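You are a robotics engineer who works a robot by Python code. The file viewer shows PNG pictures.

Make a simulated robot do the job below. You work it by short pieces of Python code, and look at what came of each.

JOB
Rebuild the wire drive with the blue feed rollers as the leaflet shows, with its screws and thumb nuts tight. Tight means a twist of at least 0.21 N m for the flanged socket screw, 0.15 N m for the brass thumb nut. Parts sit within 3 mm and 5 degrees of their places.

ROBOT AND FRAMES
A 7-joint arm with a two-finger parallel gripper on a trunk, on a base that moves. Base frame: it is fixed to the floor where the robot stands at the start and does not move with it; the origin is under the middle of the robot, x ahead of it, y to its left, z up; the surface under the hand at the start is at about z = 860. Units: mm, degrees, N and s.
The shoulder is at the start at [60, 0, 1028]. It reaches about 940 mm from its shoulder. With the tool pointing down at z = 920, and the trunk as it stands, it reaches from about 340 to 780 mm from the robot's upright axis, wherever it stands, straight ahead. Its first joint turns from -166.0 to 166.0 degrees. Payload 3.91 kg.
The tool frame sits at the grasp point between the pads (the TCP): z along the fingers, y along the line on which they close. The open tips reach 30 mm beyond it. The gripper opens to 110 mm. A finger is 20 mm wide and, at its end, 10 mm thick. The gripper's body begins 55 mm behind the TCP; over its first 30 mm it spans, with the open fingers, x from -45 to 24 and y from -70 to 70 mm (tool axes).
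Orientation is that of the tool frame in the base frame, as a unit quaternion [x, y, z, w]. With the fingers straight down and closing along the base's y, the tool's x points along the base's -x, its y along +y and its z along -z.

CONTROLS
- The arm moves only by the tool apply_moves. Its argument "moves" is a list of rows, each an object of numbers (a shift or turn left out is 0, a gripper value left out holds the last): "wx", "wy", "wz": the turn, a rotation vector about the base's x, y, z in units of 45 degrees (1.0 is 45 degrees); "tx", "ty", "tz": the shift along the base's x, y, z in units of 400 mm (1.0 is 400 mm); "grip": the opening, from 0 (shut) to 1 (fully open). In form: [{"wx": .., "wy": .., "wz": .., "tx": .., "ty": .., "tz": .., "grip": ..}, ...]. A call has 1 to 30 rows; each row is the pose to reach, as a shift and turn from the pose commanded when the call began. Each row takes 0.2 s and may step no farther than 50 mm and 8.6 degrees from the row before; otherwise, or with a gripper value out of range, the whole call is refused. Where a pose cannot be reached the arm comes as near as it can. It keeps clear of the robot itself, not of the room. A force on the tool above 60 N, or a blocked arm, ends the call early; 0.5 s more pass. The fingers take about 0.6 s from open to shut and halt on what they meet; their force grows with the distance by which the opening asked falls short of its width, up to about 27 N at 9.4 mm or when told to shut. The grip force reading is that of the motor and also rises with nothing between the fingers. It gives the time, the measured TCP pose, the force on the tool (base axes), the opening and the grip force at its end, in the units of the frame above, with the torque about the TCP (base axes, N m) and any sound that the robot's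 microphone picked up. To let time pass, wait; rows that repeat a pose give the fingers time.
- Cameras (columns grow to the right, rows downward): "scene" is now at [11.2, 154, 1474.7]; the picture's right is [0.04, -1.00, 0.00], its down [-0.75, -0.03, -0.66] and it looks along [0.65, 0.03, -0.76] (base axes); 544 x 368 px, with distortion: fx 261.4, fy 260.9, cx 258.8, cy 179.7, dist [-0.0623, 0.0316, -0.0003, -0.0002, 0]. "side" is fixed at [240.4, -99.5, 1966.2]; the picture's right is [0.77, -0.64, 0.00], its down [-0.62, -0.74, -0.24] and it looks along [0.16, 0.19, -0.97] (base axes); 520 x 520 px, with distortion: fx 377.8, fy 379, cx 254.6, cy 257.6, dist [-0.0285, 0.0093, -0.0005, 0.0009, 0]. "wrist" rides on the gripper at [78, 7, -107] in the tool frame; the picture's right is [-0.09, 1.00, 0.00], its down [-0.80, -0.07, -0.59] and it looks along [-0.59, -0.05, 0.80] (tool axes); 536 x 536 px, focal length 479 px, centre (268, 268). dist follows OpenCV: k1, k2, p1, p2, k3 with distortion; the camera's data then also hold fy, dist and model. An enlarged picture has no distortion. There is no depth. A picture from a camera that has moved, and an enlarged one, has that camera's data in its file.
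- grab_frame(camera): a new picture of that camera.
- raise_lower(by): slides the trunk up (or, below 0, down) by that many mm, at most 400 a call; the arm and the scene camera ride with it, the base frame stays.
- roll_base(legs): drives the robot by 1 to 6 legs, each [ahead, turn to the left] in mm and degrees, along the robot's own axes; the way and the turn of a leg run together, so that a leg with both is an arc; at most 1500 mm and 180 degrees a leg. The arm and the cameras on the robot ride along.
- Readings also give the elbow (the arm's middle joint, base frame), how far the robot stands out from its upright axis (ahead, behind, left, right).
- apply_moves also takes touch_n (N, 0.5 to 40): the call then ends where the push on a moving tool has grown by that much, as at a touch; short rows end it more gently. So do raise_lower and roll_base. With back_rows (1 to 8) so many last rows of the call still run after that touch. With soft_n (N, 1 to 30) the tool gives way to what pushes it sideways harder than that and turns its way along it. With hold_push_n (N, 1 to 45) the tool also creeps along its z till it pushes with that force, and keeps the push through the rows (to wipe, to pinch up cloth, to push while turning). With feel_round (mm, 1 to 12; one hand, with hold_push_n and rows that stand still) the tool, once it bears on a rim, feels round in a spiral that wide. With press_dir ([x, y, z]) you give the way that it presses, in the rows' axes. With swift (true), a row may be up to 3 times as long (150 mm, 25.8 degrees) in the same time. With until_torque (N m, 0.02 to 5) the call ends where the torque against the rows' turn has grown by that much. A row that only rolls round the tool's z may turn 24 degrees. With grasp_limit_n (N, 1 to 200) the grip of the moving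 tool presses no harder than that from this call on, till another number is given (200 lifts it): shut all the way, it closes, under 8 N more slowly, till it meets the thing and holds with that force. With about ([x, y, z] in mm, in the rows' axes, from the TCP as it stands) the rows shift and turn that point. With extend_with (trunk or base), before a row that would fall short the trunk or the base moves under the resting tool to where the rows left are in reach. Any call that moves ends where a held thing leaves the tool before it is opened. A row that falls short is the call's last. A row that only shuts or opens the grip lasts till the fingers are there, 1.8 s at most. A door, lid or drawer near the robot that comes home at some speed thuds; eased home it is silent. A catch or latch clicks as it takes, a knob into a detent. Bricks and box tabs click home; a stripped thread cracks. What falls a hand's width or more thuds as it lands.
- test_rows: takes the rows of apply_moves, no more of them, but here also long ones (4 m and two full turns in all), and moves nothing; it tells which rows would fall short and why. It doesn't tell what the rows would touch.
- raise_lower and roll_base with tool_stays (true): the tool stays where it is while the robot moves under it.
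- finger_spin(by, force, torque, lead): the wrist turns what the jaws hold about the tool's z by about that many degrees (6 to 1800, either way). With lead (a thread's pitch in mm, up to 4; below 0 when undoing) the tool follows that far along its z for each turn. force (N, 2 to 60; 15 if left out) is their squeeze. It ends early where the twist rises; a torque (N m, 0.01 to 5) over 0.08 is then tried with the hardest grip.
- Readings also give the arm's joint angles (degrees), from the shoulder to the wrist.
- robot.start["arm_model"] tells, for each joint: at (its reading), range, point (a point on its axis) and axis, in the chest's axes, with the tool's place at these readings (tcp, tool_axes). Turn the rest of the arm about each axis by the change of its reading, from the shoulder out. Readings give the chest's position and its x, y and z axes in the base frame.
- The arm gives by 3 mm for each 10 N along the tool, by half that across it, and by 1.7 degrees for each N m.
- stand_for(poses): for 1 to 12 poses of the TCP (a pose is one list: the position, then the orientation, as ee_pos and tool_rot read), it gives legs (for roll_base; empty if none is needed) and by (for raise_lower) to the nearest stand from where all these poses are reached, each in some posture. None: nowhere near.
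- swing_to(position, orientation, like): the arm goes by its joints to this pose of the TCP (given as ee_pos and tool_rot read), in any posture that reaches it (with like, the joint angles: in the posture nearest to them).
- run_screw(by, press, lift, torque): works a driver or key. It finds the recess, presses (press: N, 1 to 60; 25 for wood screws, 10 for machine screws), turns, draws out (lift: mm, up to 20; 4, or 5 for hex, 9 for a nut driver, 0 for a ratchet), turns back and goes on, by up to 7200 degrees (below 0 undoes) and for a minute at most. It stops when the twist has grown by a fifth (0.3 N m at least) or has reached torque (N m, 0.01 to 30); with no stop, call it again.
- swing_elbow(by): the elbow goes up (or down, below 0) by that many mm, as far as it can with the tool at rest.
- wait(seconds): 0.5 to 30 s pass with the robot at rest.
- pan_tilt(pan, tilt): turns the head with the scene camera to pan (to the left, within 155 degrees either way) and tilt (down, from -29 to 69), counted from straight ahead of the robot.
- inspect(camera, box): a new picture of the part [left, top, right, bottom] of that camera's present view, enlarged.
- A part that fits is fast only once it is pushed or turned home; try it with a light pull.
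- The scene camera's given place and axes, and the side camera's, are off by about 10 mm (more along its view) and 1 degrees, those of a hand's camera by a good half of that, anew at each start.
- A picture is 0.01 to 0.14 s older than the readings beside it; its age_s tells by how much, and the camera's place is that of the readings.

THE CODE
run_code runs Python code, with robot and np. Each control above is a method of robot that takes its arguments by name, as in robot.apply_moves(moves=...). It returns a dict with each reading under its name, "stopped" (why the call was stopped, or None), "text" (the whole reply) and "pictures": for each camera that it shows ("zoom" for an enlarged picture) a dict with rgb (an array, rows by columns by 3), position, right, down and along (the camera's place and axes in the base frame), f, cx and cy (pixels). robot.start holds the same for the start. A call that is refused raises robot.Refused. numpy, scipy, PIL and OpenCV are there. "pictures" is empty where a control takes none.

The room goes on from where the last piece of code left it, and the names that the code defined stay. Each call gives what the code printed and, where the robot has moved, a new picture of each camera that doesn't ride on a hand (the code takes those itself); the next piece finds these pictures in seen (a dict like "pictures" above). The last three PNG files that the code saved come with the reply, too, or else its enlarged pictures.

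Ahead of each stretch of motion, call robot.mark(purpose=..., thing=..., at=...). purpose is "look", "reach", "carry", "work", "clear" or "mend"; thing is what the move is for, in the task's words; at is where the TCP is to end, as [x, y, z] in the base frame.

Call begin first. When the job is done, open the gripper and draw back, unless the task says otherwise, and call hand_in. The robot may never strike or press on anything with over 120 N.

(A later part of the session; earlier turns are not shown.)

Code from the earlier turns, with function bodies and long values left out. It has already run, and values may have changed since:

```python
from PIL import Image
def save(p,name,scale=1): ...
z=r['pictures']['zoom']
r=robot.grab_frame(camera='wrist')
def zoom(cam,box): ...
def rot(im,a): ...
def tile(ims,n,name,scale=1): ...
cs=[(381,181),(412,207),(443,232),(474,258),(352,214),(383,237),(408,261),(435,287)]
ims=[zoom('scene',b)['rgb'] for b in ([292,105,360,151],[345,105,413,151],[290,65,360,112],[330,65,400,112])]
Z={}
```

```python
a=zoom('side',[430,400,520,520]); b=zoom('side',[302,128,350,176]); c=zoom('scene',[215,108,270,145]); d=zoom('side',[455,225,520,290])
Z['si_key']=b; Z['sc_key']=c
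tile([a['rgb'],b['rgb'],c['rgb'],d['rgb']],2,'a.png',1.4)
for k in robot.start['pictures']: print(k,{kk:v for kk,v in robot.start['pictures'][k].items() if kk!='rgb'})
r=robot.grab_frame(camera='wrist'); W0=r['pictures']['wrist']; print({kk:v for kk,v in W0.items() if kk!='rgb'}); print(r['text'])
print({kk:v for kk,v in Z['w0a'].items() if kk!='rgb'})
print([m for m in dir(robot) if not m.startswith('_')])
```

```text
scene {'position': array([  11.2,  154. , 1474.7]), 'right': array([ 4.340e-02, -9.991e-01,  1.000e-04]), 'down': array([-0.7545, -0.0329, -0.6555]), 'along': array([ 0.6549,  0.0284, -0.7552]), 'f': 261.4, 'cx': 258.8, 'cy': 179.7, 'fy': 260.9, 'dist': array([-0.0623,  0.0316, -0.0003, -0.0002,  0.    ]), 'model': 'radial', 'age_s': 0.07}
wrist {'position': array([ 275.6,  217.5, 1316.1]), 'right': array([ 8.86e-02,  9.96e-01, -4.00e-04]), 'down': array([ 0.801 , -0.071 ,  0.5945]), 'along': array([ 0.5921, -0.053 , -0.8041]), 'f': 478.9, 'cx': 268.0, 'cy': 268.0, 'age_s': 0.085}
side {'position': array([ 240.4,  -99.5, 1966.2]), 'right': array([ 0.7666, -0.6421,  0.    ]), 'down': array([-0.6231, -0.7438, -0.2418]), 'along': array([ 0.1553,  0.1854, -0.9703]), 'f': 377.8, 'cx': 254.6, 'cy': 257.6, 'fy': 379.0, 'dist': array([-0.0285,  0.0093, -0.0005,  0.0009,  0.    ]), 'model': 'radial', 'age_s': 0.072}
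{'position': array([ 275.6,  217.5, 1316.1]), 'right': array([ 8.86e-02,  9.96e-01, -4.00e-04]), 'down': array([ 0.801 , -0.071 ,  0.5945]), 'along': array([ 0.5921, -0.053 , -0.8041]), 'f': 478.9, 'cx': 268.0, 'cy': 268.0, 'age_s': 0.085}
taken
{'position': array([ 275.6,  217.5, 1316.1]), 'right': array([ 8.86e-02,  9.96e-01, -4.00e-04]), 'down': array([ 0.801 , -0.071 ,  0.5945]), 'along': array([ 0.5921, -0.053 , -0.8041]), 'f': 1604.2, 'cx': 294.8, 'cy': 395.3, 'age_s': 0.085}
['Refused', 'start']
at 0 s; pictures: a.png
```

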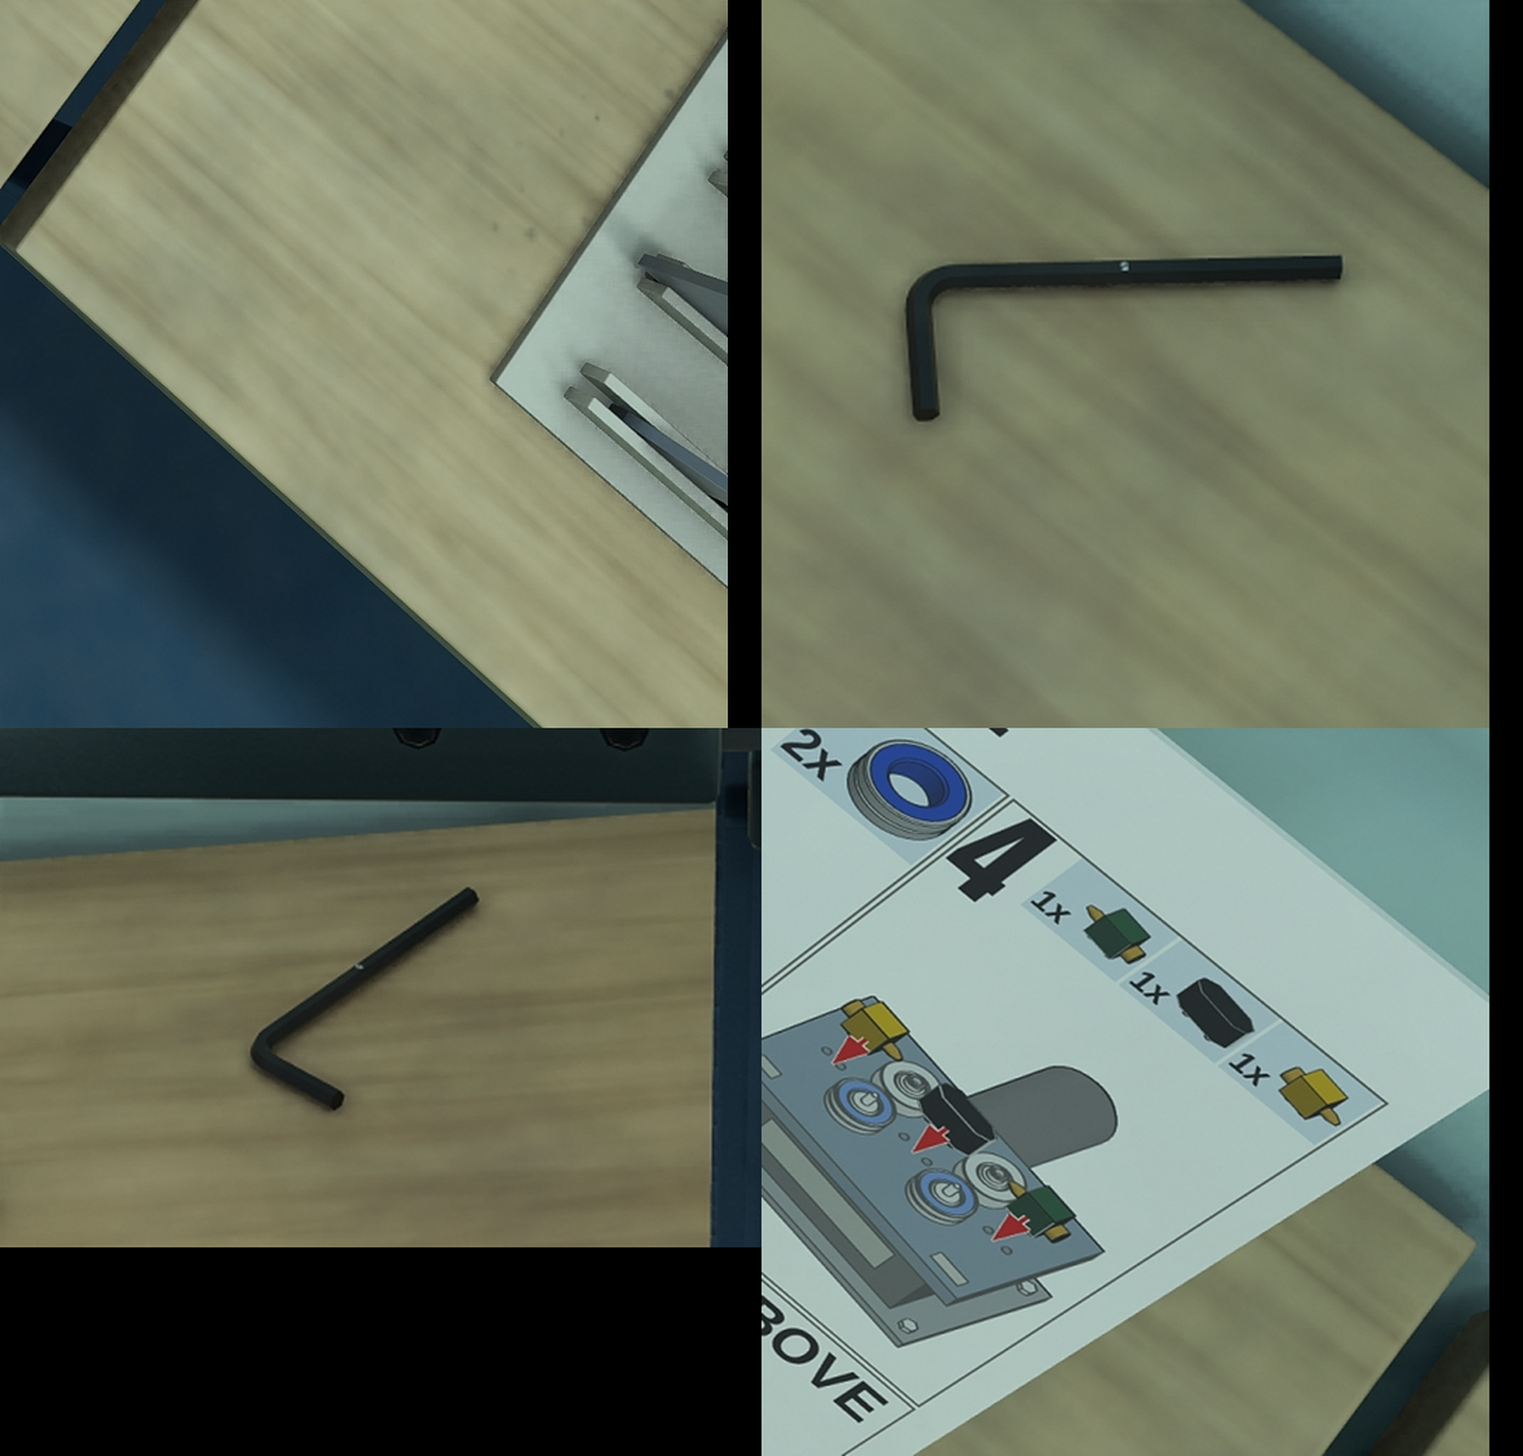

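```python
from scipy.spatial.transform import Rotation as Rot
from scipy.optimize import least_squares
np.set_printoptions(precision=2,suppress=True,linewidth=150)
def camof(k): return {'sc':'scene','si':'side'}.get(k[:2],'wrist')
CORR={c:np.zeros(6) for c in ['scene','side','wrist']}
def campose(p,cam,corr=None):
    c=(CORR if corr is None else corr)[cam]
    R=np.array([p['right'],p['down'],p['along']]).T
    U,_,Vt=np.linalg.svd(R); R=U@Vt
    return np.array(p['position'])+R@c[:3], R@Rot.from_rotvec(np.radians(c[3:6])).as_matrix()
def proj(k,X,corr=None):
    p=Z[k]; o,R=campose(p,camof(k),corr); q=(np.asarray(X,float)-o)@R
    return np.stack([p['cx']+p['f']*q[...,0]/q[...,2],p['cy']+p['f']*q[...,1]/q[...,2]],-1)
def ray(k,u,v):
    p=Z[k]; o,R=campose(p,camof(k)); d=R@np.array([(u-p['cx'])/p['f'],(v-p['cy'])/p['f'],1]); return o,d/np.linalg.norm(d)
def onz(k,u,v,z):
    o,d=ray(k,u,v); return o+d*(z-o[2])/d[2]
OBS=[]
def add(k,off,s,**pts):
    for n,(u,v) in pts.items(): OBS.append((k,n,(u-off[0])/s,(v-off[1])/s))
print({k:Z[k]['rgb'].shape for k in Z})
H=max(Z[k]['rgb'].shape[0] for k in ['sc_drive','sc_rack','sc_left','sc_back'])*1.5
add('sc_drive',(0,0),1.5,cBL=(78,176),cBR=(554,132),cFR=(671,354),cFL=(141,406),h1=(164.5,278.5),h2=(195,275.5),h3=(336.5,262.5),h4=(386.5,257.5),h5=(520.5,245),h6=(560,241),pBL=(266.5,193.5),pBR=(449,177.5),pFL=(297,261),pFR=(486,243.5),bFL=(130,476),bBL=(80,288),red2=(672,231),nut2=(795,326))
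add('si_drive',(0,0),1.5,cBL=(265,75),cBR=(707,449),cFR=(491,701),cFL=(47,316),h1=(205,232.5),h2=(230.5,255),h3=(353.5,360.5),h4=(398,399),h5=(519.5,503.5),h6=(556,535),pBL=(340,257),pBR=(503,397),pFL=(268,336),pFR=(431.5,478))
add('w0c',(0,804),1.5,cFL=(404,982),cBL=(676,1542),h1=(437,1309),h2=(375.5,1322.5),h3=(95,1384),pFL=(107,1343),bFL=(505,912),bBL=(701,1343))
add('sc_rack',(816,0),1.5,rBL=(869,280),rFL=(861,352),rBR=(1541,221),rFR=(1555,289),barN=(1119.5,170.5),barF=(1079.5,71),blue1=(1491,485),red1=(1392,60),nut1=(936,75),s1=(1409.5,256),s2=(1503,247.5))
add('si_rack',(780,0),1.5,rBL=(871,150),rBR=(1471,654),rFR=(1396,733),barN=(1205.5,220.5),barF=(1291,63.5),s1=(1306.5,578),s2=(1392.5,650),blue2=(856,17))
add('w0a',(0,0),1.5,rFR=(42,382),rBR=(101,535),s1=(342,424),s2=(158,462))
add('w0b',(804,0),1.5,rFL=(1519,86),barN=(1016.5,577),barF=(1123,787))
add('sc_left',(0,H),1.5,blue2=(532,624),grey1=(137,1023))
add('sc_back',(816,H),1.5,grey2=(1054,845))
add('si_back',(0,780),1.5,grey2=(117,953),red1=(332,1411))
add('si_right',(780,780),1.5,red2=(1201,1049),nut2=(1124,1284))
Z['w0']=W0
add('w0',(0,0),1,blue1=(199.5,133.5),red1=(271.5,320.5),blue2=(511.5,221),grey2=(415,345))
PT={}
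def tri(n):
    A=np.zeros((3,3));b=np.zeros(3)
    for k,m,u,v in OBS:
        if m==n:
            o,d=ray(k,u,v);M=np.eye(3)-np.outer(d,d);A+=M;b+=M@o
    return np.linalg.solve(A+1e-9*np.eye(3),b)
SAMEZ=[['cBL','cBR','cFR','cFL','h1','h2','h3','h4','h5','h6'],['rBL','rFL','rBR','rFR'],['red1','red2','blue1','blue2','grey1','grey2'],['nut1','nut2'],['barN','barF'],['s1','s2'],['pBL','pBR'],['pFL','pFR']]
def ba(verbose=True):
    names=sorted({o[1] for o in OBS}); cams=list(CORR)
    for n in names:
        if n not in PT:
            os_=[o for o in OBS if o[1]==n]
            PT[n]=tri(n) if len(os_)>1 else onz(os_[0][0],os_[0][2],os_[0][3],872)
    x0=np.concatenate([CORR[c] for c in cams]+[PT[n] for n in names])
    byk={}
    for k,n,u,v in OBS: byk.setdefault(k,[]).append((names.index(n),u,v))
    def f(x):
        corr={c:x[6*i:6*i+6] for i,c in enumerate(cams)}; P=x[18:].reshape(-1,3); r=[]
        for k,l in byk.items():
            l=np.array(l); r.append(((proj(k,P[l[:,0].astype(int)],corr)-l[:,1:])/0.7).ravel())
        for c in cams: r.append(corr[c]/(np.array([7,7,12,.7,.7,.7])*(0.55 if c=='wrist' else 1)))
        for g in SAMEZ:
            z=np.array([P[names.index(n),2] for n in g if n in names]); r.append((z-z.mean())/0.1)
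        return np.concatenate(r)
    s=least_squares(f,x0,loss='soft_l1',x_scale='jac')
    for i,c in enumerate(cams): CORR[c]=s.x[6*i:6*i+6]
    for i,n in enumerate(names): PT[n]=s.x[18+3*i:21+3*i]
    if verbose:
        print(CORR,np.sqrt(np.mean(s.fun**2)),np.abs(s.fun).max())
        for n in names: print(n,PT[n])
ba()
```

```text
{'sc_drive': (371, 544, 3), 'sc_rack': (371, 544, 3), 'sc_left': (371, 544, 3), 'sc_back': (371, 544, 3), 'si_drive': (520, 520, 3), 'si_rack': (520, 520, 3), 'si_back': (520, 520, 3), 'si_right': (520, 520, 3), 'w0a': (536, 536, 3), 'w0b': (536, 536, 3), 'w0c': (536, 536, 3), 'w0d': (536, 536, 3), 'si_key': (520, 520, 3), 'sc_key': (371, 544, 3)}
{'scene': array([ 2.83, -9.82,  4.96,  0.65, -0.08,  0.9 ]), 'side': array([-0.61, -0.94, -4.43,  0.28,  0.19, -0.22]), 'wrist': array([ 0.33, -2.46,  0.09,  0.22,  0.29,  0.16])} 0.44318144688463734 3.881292560784898
bBL [517.75  62.08 872.7 ]
bFL [423.02  48.21 872.21]
barF [672.27 340.1  868.84]
barN [606.18 311.51 868.83]
blue1 [432.65 140.69 874.92]
blue2 [557.31 455.84 874.92]
cBL [526.47  68.25 934.41]
cBR [ 555.03 -129.48  934.42]
cFL [412.07  52.05 934.41]
cFR [ 440.43 -145.59  934.42]
grey1 [374.96 542.08 874.92]
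grey2 [735.11 370.5  874.92]
h1 [472.54  38.41 934.41]
h2 [474.21  26.55 934.42]
h3 [482.16 -28.8  934.41]
h4 [485.18 -48.7  934.42]
h5 [ 492.89 -102.16  934.42]
h6 [ 495.21 -118.05  934.42]
nut1 [651.12 402.65 884.93]
nut2 [ 494.15 -227.72  884.93]
pBL [497.54  -0.31 956.7 ]
pBR [507.57 -71.83 956.7 ]
pFL [459.46  -5.78 961.79]
pFR [469.51 -76.89 961.79]
rBL [525.8  406.2  882.53]
rBR [566.93 119.43 882.52]
rFL [486.72 400.72 882.53]
rFR [527.45 113.96 882.53]
red1 [676.82 189.18 874.92]
red2 [ 553.73 -197.73  874.92]
s1 [538.77 175.9  889.79]
s2 [544.59 136.31 889.79]
at 0 s; pictures: none, as the robot has not moved
```

```python
Z['sc_fing']=zoom('scene',[175,85,285,160])
Z['si_fing']=zoom('side',[195,190,245,240])
Z['w0L']=zoom('wrist',[0,200,220,420]); Z['w0R']=zoom('wrist',[316,175,536,395])
tile([Z[k]['rgb'] for k in ['sc_fing','si_fing','w0L','w0R']],2,'a.png',1.5)
def d2(k,off,a,b,z,s=1.5):
    A=onz(k,(a[0]-off[0])/s,(a[1]-off[1])/s,z);B=onz(k,(b[0]-off[0])/s,(b[1]-off[1])/s,z);return round(np.linalg.norm(A-B),1)
print('grey OD',d2('si_back',(0,780),(66,953),(169,953),875),'ID',d2('si_back',(0,780),(91,953),(144,953),875))
print('red OD',d2('si_right',(780,780),(1132,1049),(1270,1049),875),'ID',d2('si_right',(780,780),(1163,1049),(1240,1049),875))
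print('nut',d2('si_right',(780,780),(1073,1284),(1174,1284),885))
print('bar',d2('si_rack',(780,0),(1165,242),(1213,262),869),d2('si_rack',(780,0),(1165,242),(1284,24),869),d2('si_rack',(780,0),(1189,220),(1222,220),869))
print('flange',d2('si_rack',(780,0),(1282,583),(1330,583),884),'head',d2('w0a',(0,0),(320,424),(364,424),890))
print('post',d2('si_drive',(0,0),(241,343),(290,343),950),'collar',d2('si_drive',(0,0),(225,349),(299,349),937))
for uv in [(1342,266),(918,277),(926,418)]: print(onz('si_key',(uv[0]-761.6)/1.4,uv[1]/1.4,866))
```

```text
grey OD 36.7 ID 18.9
red OD 36.2 ID 20.2
nut 25.9
bar 19.3 99.7 12.2
flange 16.9 head 9.2
post 16.7 collar 25.5
[880.93 224.66 866.  ]
[808.28 281.41 866.  ]
[786.95 255.1  866.  ]
at 0 s; pictures: a.png
```

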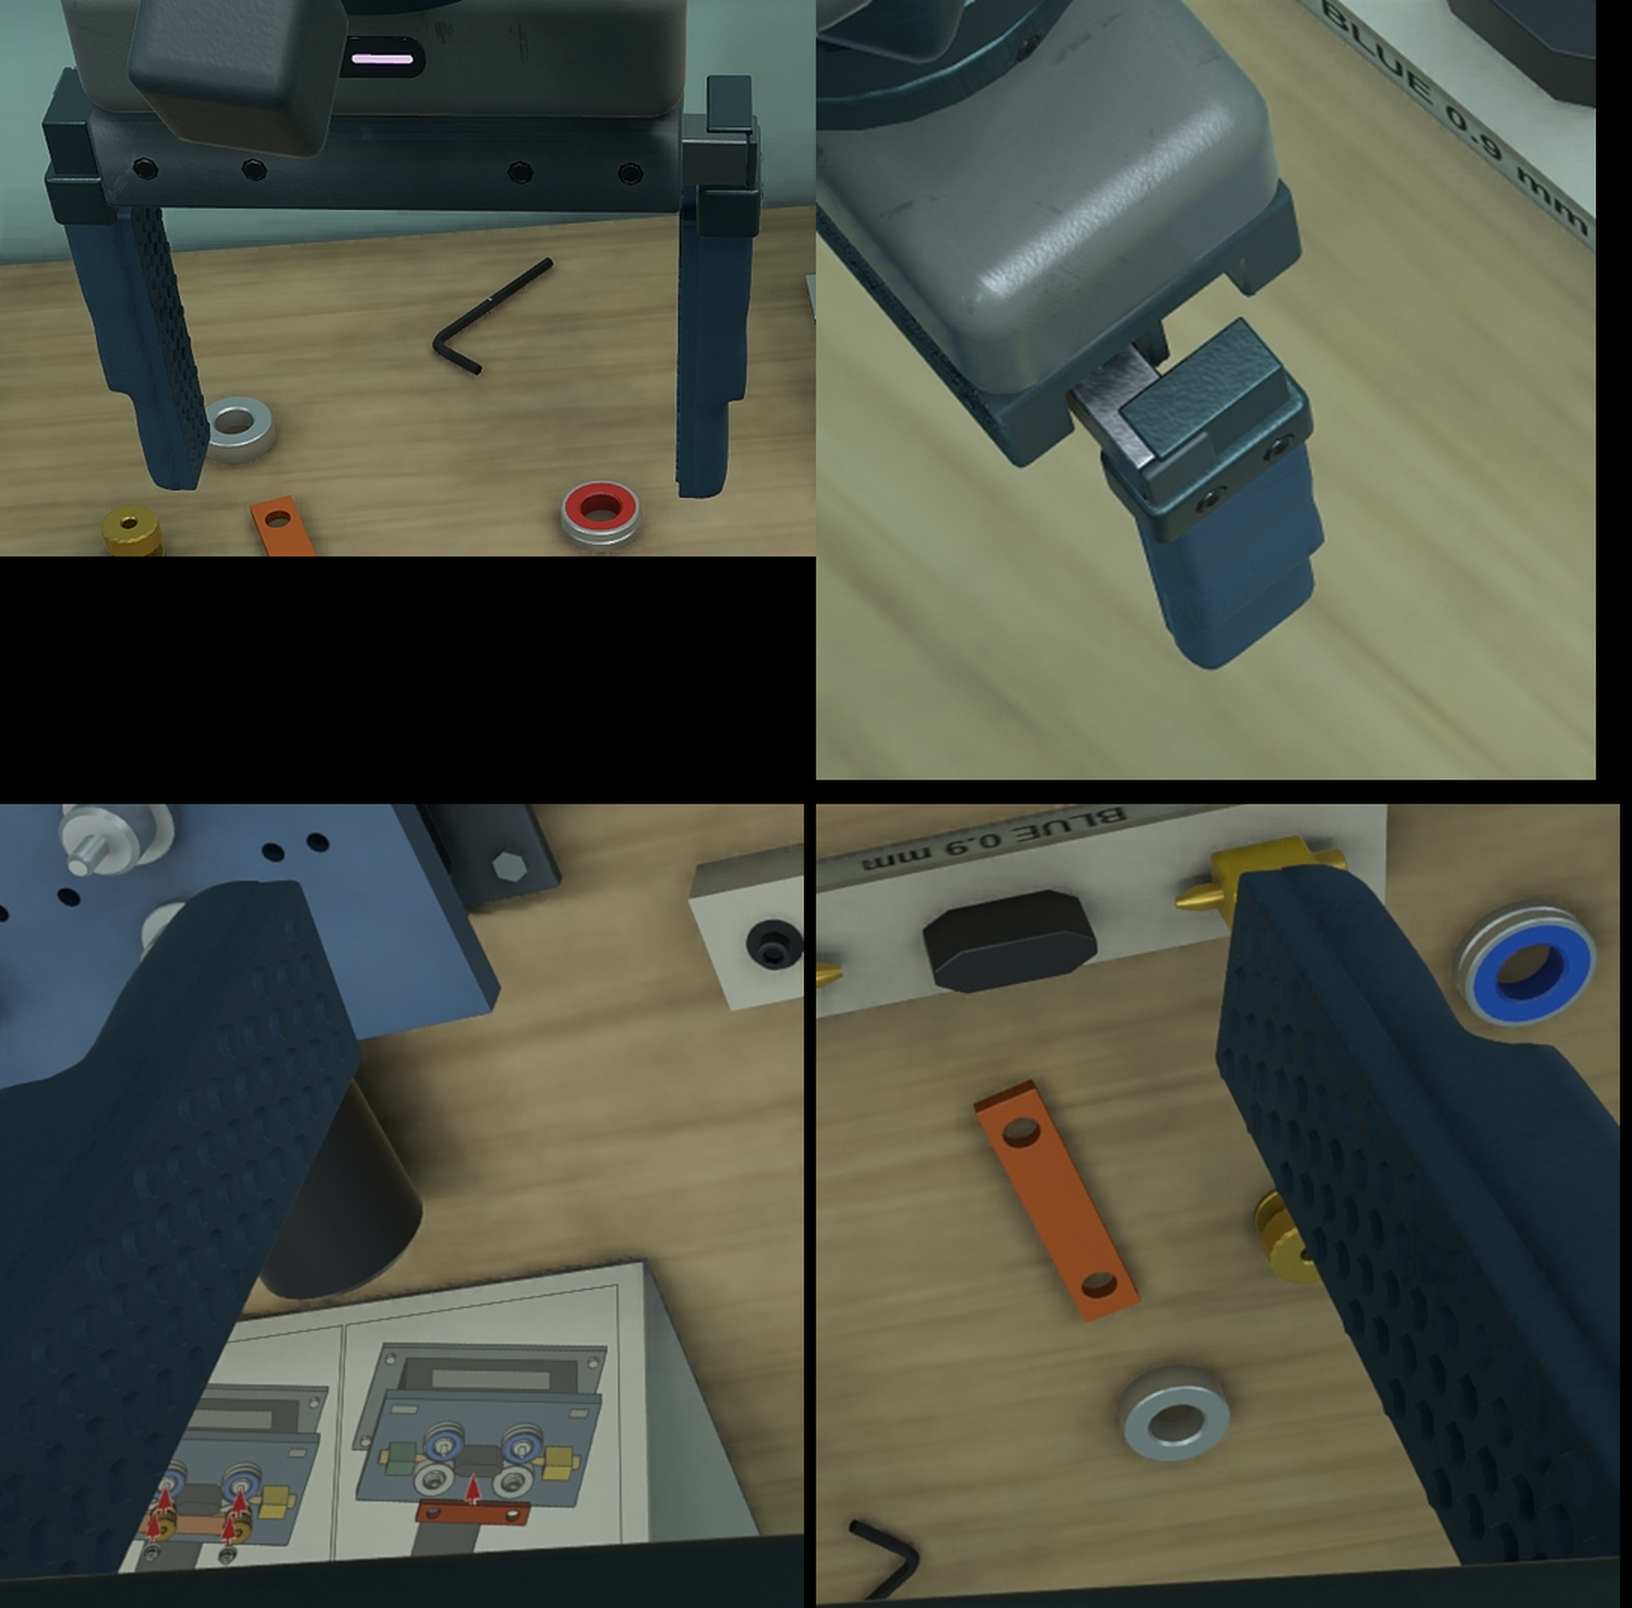

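```python
R0=np.diag([-1.,1,-1])
def Ryaw(a): return Rot.from_euler('z',a,degrees=True).as_matrix()@R0
def quat(R): return [float(v) for v in Rot.from_matrix(R).as_quat()]
P0=np.array(robot.start['ee_pos'])
for k,off,pts,y in (('w0L',(0,804),[(299,882),(361,1056)],-55),('w0R',(816,804),[(1239,873),(1215,1056)],55)):
    for u,v in pts:
        o,d=ray(k,(u-off[0])/1.5,(v-off[1])/1.5); o=R0.T@(o-P0); d=R0.T@d
        print(k,o+d*(y-o[1])/d[1], o+d*(30-o[2])/d[2])
Z['sc_all']=zoom('scene',[40,60,500,368]); save(Z['sc_all'],'a.png',2)
Z['si_all']=zoom('side',[0,130,380,510]); save(Z['si_all'],'b.png',2)
poses=[[375,542,893]+quat(Ryaw(30)),[735,370,893]+quat(Ryaw(8)),[735,370,990]+quat(Ryaw(8)),[651,403,900]+quat(Ryaw(8)),[494,-228,900]+quat(Ryaw(8)),[433,141,893]+quat(Ryaw(8)),[459,-6,970]+quat(Ryaw(8)),[459,-6,1030]+quat(Ryaw(8))]
print(robot.stand_for(poses=poses)['text'])
print(robot.stand_for(poses=poses+[[825,268,893]+quat(Ryaw(-38))])['text'])
```

```text
w0L [ 12.28 -55.    17.44] [  5.36 -61.21  30.  ]
w0L [ -5.1  -55.    17.06] [-14.08 -61.41  30.  ]
w0R [ 0.28 55.   38.73] [ 5.1  52.04 30.  ]
w0R [-20.13  55.    38.95] [-13.93  51.97  30.  ]
legs: [[0.0, 33.7], [270.4, 0.0], [0.0, -33.7]]
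by: -200.0
legs: [[0.0, 33.7], [270.4, 0.0], [0.0, -33.7]]
by: -200.0
at 0 s; pictures: scene, side, a.png, b.png
```

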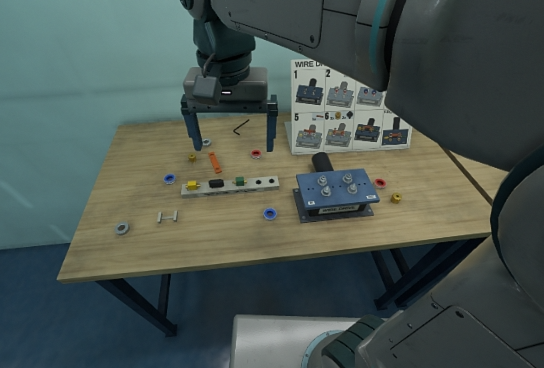

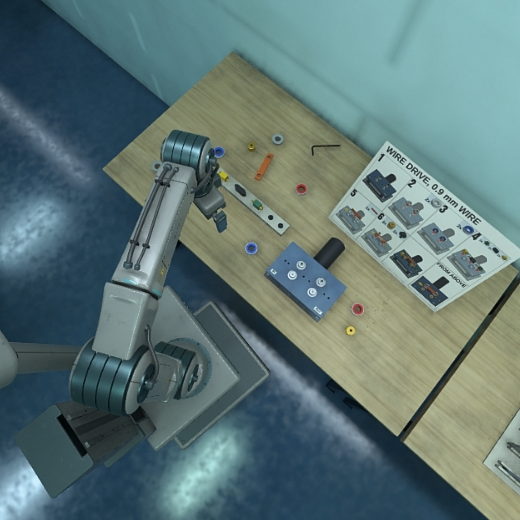

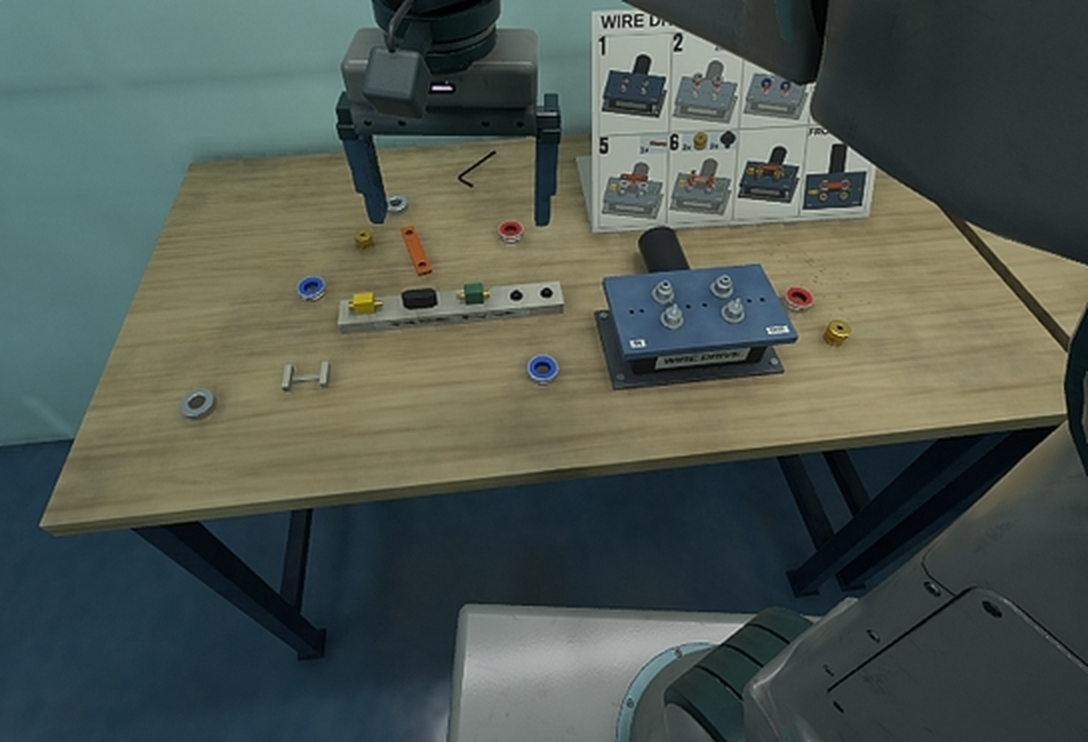

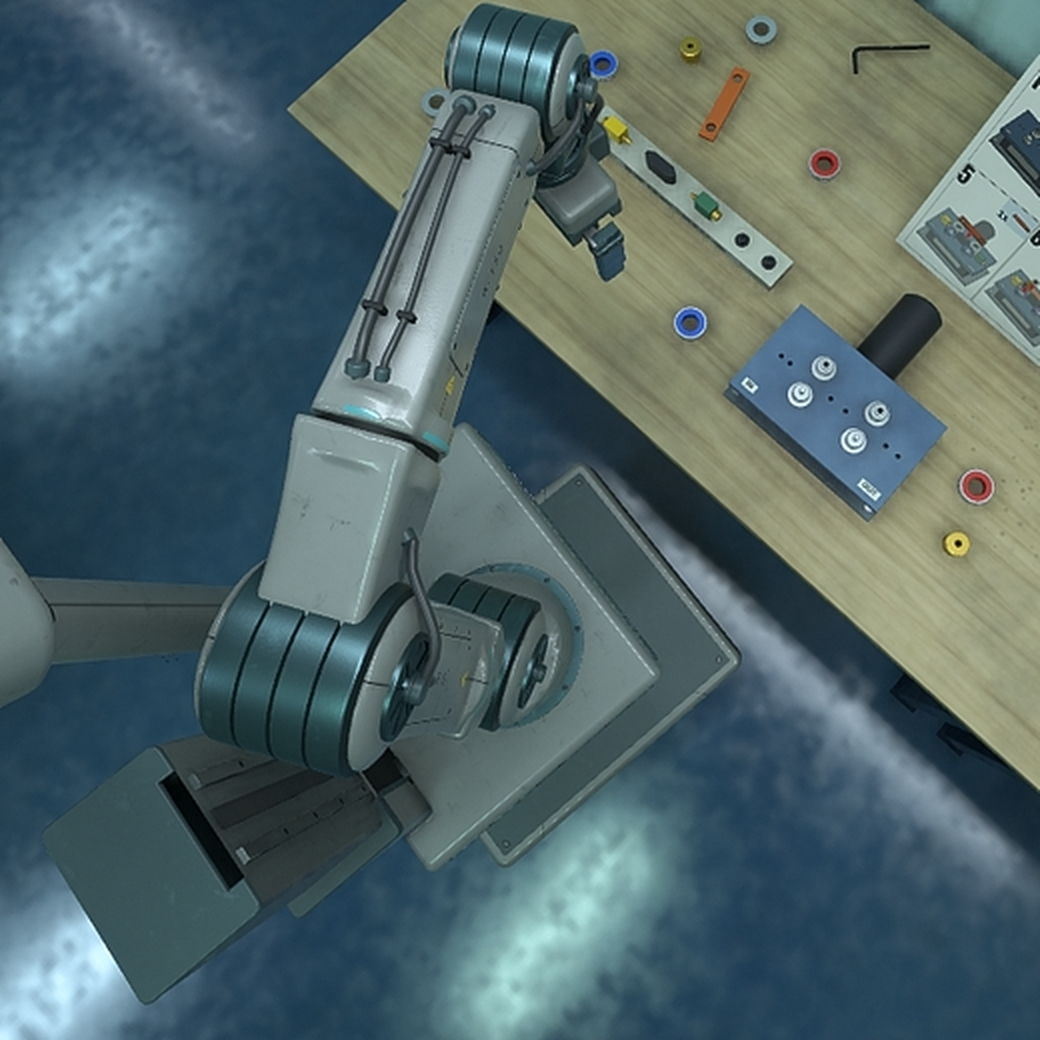

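```python
for n,uv,z in (('tab',(289,108),863),('tab',(1039,783),863),('plat',(465,424),860),('plat',(661,672),860),('plat',(431,869),860),('base',(582,465),300),('base',(741,657),300),('leafletBL',(897,240),863)):
    print(n,onz('si_all',uv[0]/2,uv[1]/2,z))
print(onz('sc_all',462/2,605/2,860))
AM=robot.start['arm_model']
AX=np.array(AM['axis']);AX/=np.linalg.norm(AX,axis=1)[:,None];AP=np.array(AM['point']);AT=np.array(AM['at']);RG=np.array(AM['range'])
def fk(q,pts=False):
    R=np.eye(3);t=np.zeros(3);PP=[]
    for i in range(7):
        PP.append(R@AP[i]+t)
        Ri=Rot.from_rotvec(AX[i]*np.radians(q[i]-AT[i])).as_matrix()
        t=t+R@(AP[i]-Ri@AP[i]);R=R@Ri
    out=(R@np.array(AM['tcp'])+t,R@np.array(AM['tool_axes']).T)
    return out+(np.array(PP),) if pts else out
def ik(p,R,base=(0,0,0),h=1027.2,q0=None):
    Rb=Rot.from_euler('z',base[2],degrees=True).as_matrix()
    p=Rb.T@(np.array(p,float)-[base[0],base[1],h]);R=Rb.T@R
    q0=AT.copy() if q0 is None else np.array(q0,float)
    def f(q):
        a,b=fk(q);return np.concatenate([a-p,np.degrees(Rot.from_matrix(b@R.T).as_rotvec())*5,0.002*(q-q0),[0.01*q[2]]])
    s=least_squares(f,q0,bounds=(RG[:,0],RG[:,1]));return s.x,np.linalg.norm(s.fun[:6])
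T={'grey1':(375,542,893),'grey2':(735,370,893),'nut1':(651,403,900),'nut2':(494,-228,900),'blue1':(433,141,893),'FL':(459,-6,970),'FLh':(459,-6,1030),'blue1h':(433,141,1020),'key':(825,268,893)}
for base in [(0,0,0),(80,0,0),(100,0,0),(110,10,8)]:
    print(base)
    for n,p in T.items():
        q,e=ik(p,Ryaw(8),base);print('  ',n,q.round(0),round(e,1))
```

```text
tab [235.92 655.1  863.  ]
tab [ 397.32 -457.24  863.  ]
plat [169.26 213.65 860.  ]
plat [ 170.12 -128.02  860.  ]
plat [-124.81 -126.38  860.  ]
base [241.06 193.07 300.  ]
base [ 246.12 -205.77  300.  ]
leafletBL [682.43  66.83 863.  ]
[172.77 215.27 860.  ]
(0, 0, 0)
   grey1 [-60.  49.   0.  73.  -0.  58.  52.] 0.0
   grey2 [-29.  79.  -1.  12.   1.  85.  21.] 31.9
   nut1 [-34.  67.   0.  35.  -0.  78.  26.] 0.0
   nut2 [ 28.  30.  -0. 107.   0.  43. -36.] 0.0
   blue1 [-21.  21.   0. 125.  -0.  34.  13.] 0.0
   FL [  0.  13.  -1. 121.   0.  46.  -9.] 0.0
   FLh [  0.   8.  -1. 116.   0.  56.  -9.] 0.0
   blue1h [-21.   8.  -0. 117.   0.  54.  13.] 0.0
   key [-20.  79.  -3.  12.   3.  81.  11.] 64.9
(80, 0, 0)
   grey1 [-66.  43.   0.  84.  -0.  53.  59.] 0.0
   grey2 [-32.  63.   0.  45.  -0.  73.  24.] 0.0
   nut1 [-38.  52.   0.  65.  -0.  63.  30.] 0.0
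   nut2 [ 32.  23.  -0. 121.   0.  37. -41.] 0.0
   blue1 [-26.  14.   0. 138.  -0.  28.  18.] 0.0
   FL [  0.   2.  -1. 135.   0.  43.  -9.] 0.0
   FLh [ -0.  -4.  -1. 130.  -0.  54.  -9.] 0.0
   blue1h [-26.  -2.  -0. 130.  -0.  52.  18.] 0.0
   key [-22.  79.  -1.  12.   1.  89.  13.] 4.2
(100, 0, 0)
   grey1 [-68.  42.   0.  86.  -0.  52.  61.] 0.0
   grey2 [-33.  59.   0.  53.  -0.  68.  25.] 0.0
   nut1 [-39.  49.   0.  70.  -0.  60.  32.] 0.0
   nut2 [ 34.  21.  -0. 124.   0.  35. -43.] 0.0
   blue1 [-27.  12.   0. 141.  -0.  27.  19.] 0.0
   FL [ -0.  -0.  -1. 138.  -0.  42.  -9.] 0.0
   FLh [ -1.  -7.  -2. 133.  -0.  54.  -9.] 0.0
   blue1h [-28.  -5.  -0. 132.  -0.  52.  19.] 0.0
   key [-22.  68.   0.  34.  -0.  78.  14.] 0.0
(110, 10, 8)
   grey1 [-60.  40.   0.  91.  -0.  50.  61.] 0.0
   grey2 [-24.  55.   0.  60.  -0.  65.  24.] 0.0
   nut1 [-31.  46.   0.  76.  -0.  57.  31.] 0.0
   nut2 [ 45.  21.  -1. 123.   0.  36. -46.] 0.0
   blue1 [-17.  10.  -0. 144.   0.  26.  17.] 0.0
   FL [ 11.  -2.  -2. 139.  -0.  42. -13.] 0.0
   FLh [ 10.  -8.  -2. 134.  -0.  54. -12.] 0.0
   blue1h [-18.  -7.  -1. 135.  -0.  52.  17.] 0.0
   key [-13.  63.   0.  44.  -0.  73.  13.] 0.0
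at 0 s; pictures: none, as the robot has not moved
```

```python
S={'r':robot.start}
def upd(r):
    S['r']=r; return r
def pose(): r=S['r']; return np.array(r['ee_pos'],float),Rot.from_quat(r['tool_rot']).as_matrix()
POSE={k:pose() for k in Z}
def snap(k,box):
    Z[k]=zoom(camof(k),box); POSE[k]=pose(); return Z[k]['rgb']
robot.mark(purpose='reach',thing='grey pressure roller',at=[449,212,1209])
r=upd(robot.roll_base(legs=[[95,0]])); print(r['text'])
a=snap('w1',[0,0,536,536]); save(a,'a.png',1.5)
```

```text
t: 1.4
ee_pos: [450.1, 211.1, 1209.0]
tool_rot: [0.0, 1.0, 0.0, 0.0]
wrist_force: [0.8, 0.1, -0.4]
ft_torque: [0.01, 0.02, -0.01]
width: 110.0
gripper_force: 0.0
joint angles: [-33.2, -4.3, 2.3, 99.7, 0.2, 84.5, 35.5]
elbow: [164.7, 8.9, 1410.1]
trunk travel left (down, up): [-473.0, 137.0]
robot x, y, heading: [95.7, 1.1, 0.0]
stands out: [409.0, 250.0, 281.0, 258.0]
chest position: [95.4, -0.0, 1026.5]
chest axes: [[1.0, 0.0002, -0.0005], [-0.0002, 1.0, -0.0001], [0.0005, 0.0001, 1.0]]
head pan, tilt: [2.5, 49.0]
at 1 s; pictures: scene, side, a.png
```

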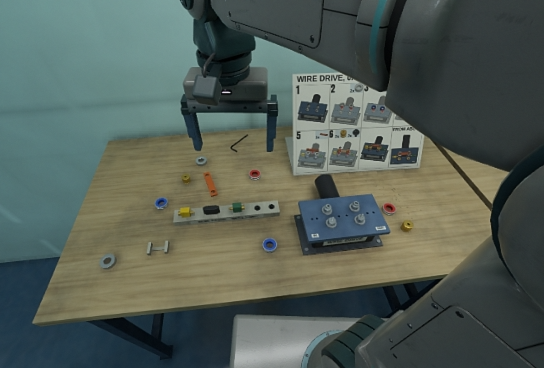

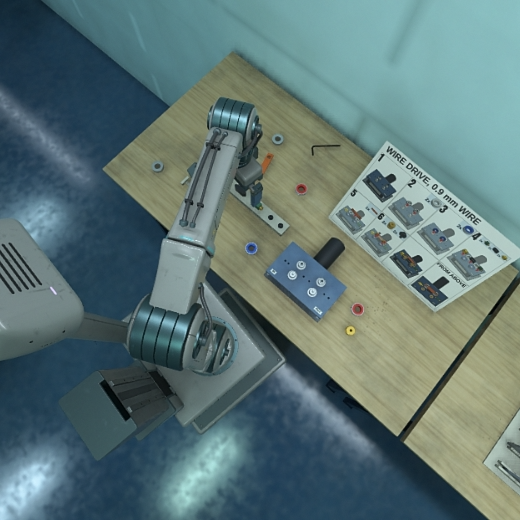

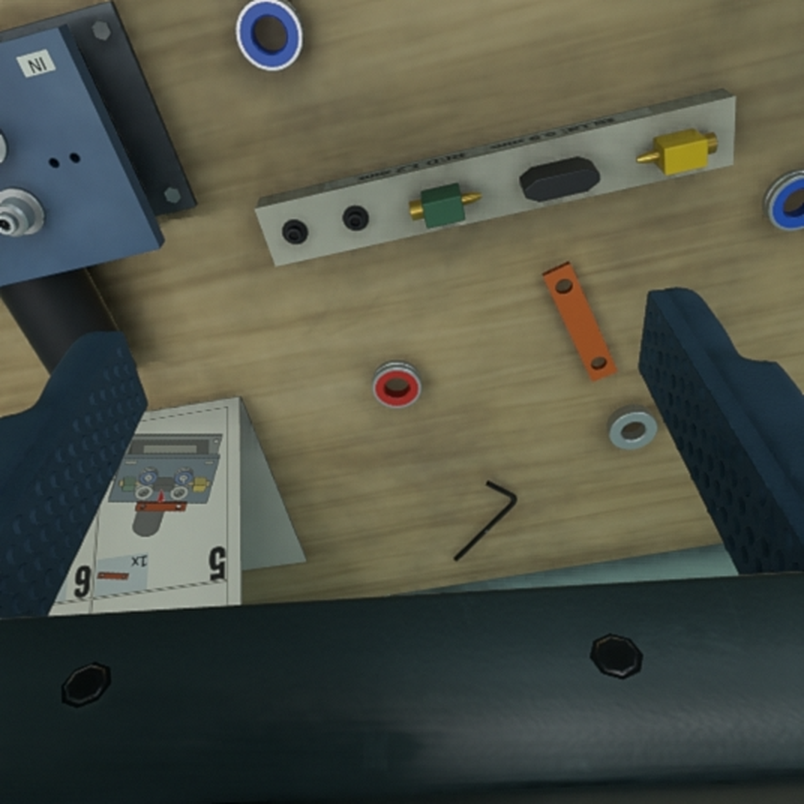

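```python
tile([snap('w1a',[0,0,200,200]),snap('w1b',[150,80,340,270]),snap('w1c',[330,40,510,220]),snap('w1d',[260,200,450,390])],2,'a.png',1.5)
tile([snap('sc1_drive',[288,180,403,258]),snap('sc1_rack',[168,160,288,241]),snap('sc1_left',[90,195,205,273]),snap('si1_left',[140,140,200,200])],2,'b.png',1.5)
```

```text
at 1 s; pictures: a.png, b.png
```

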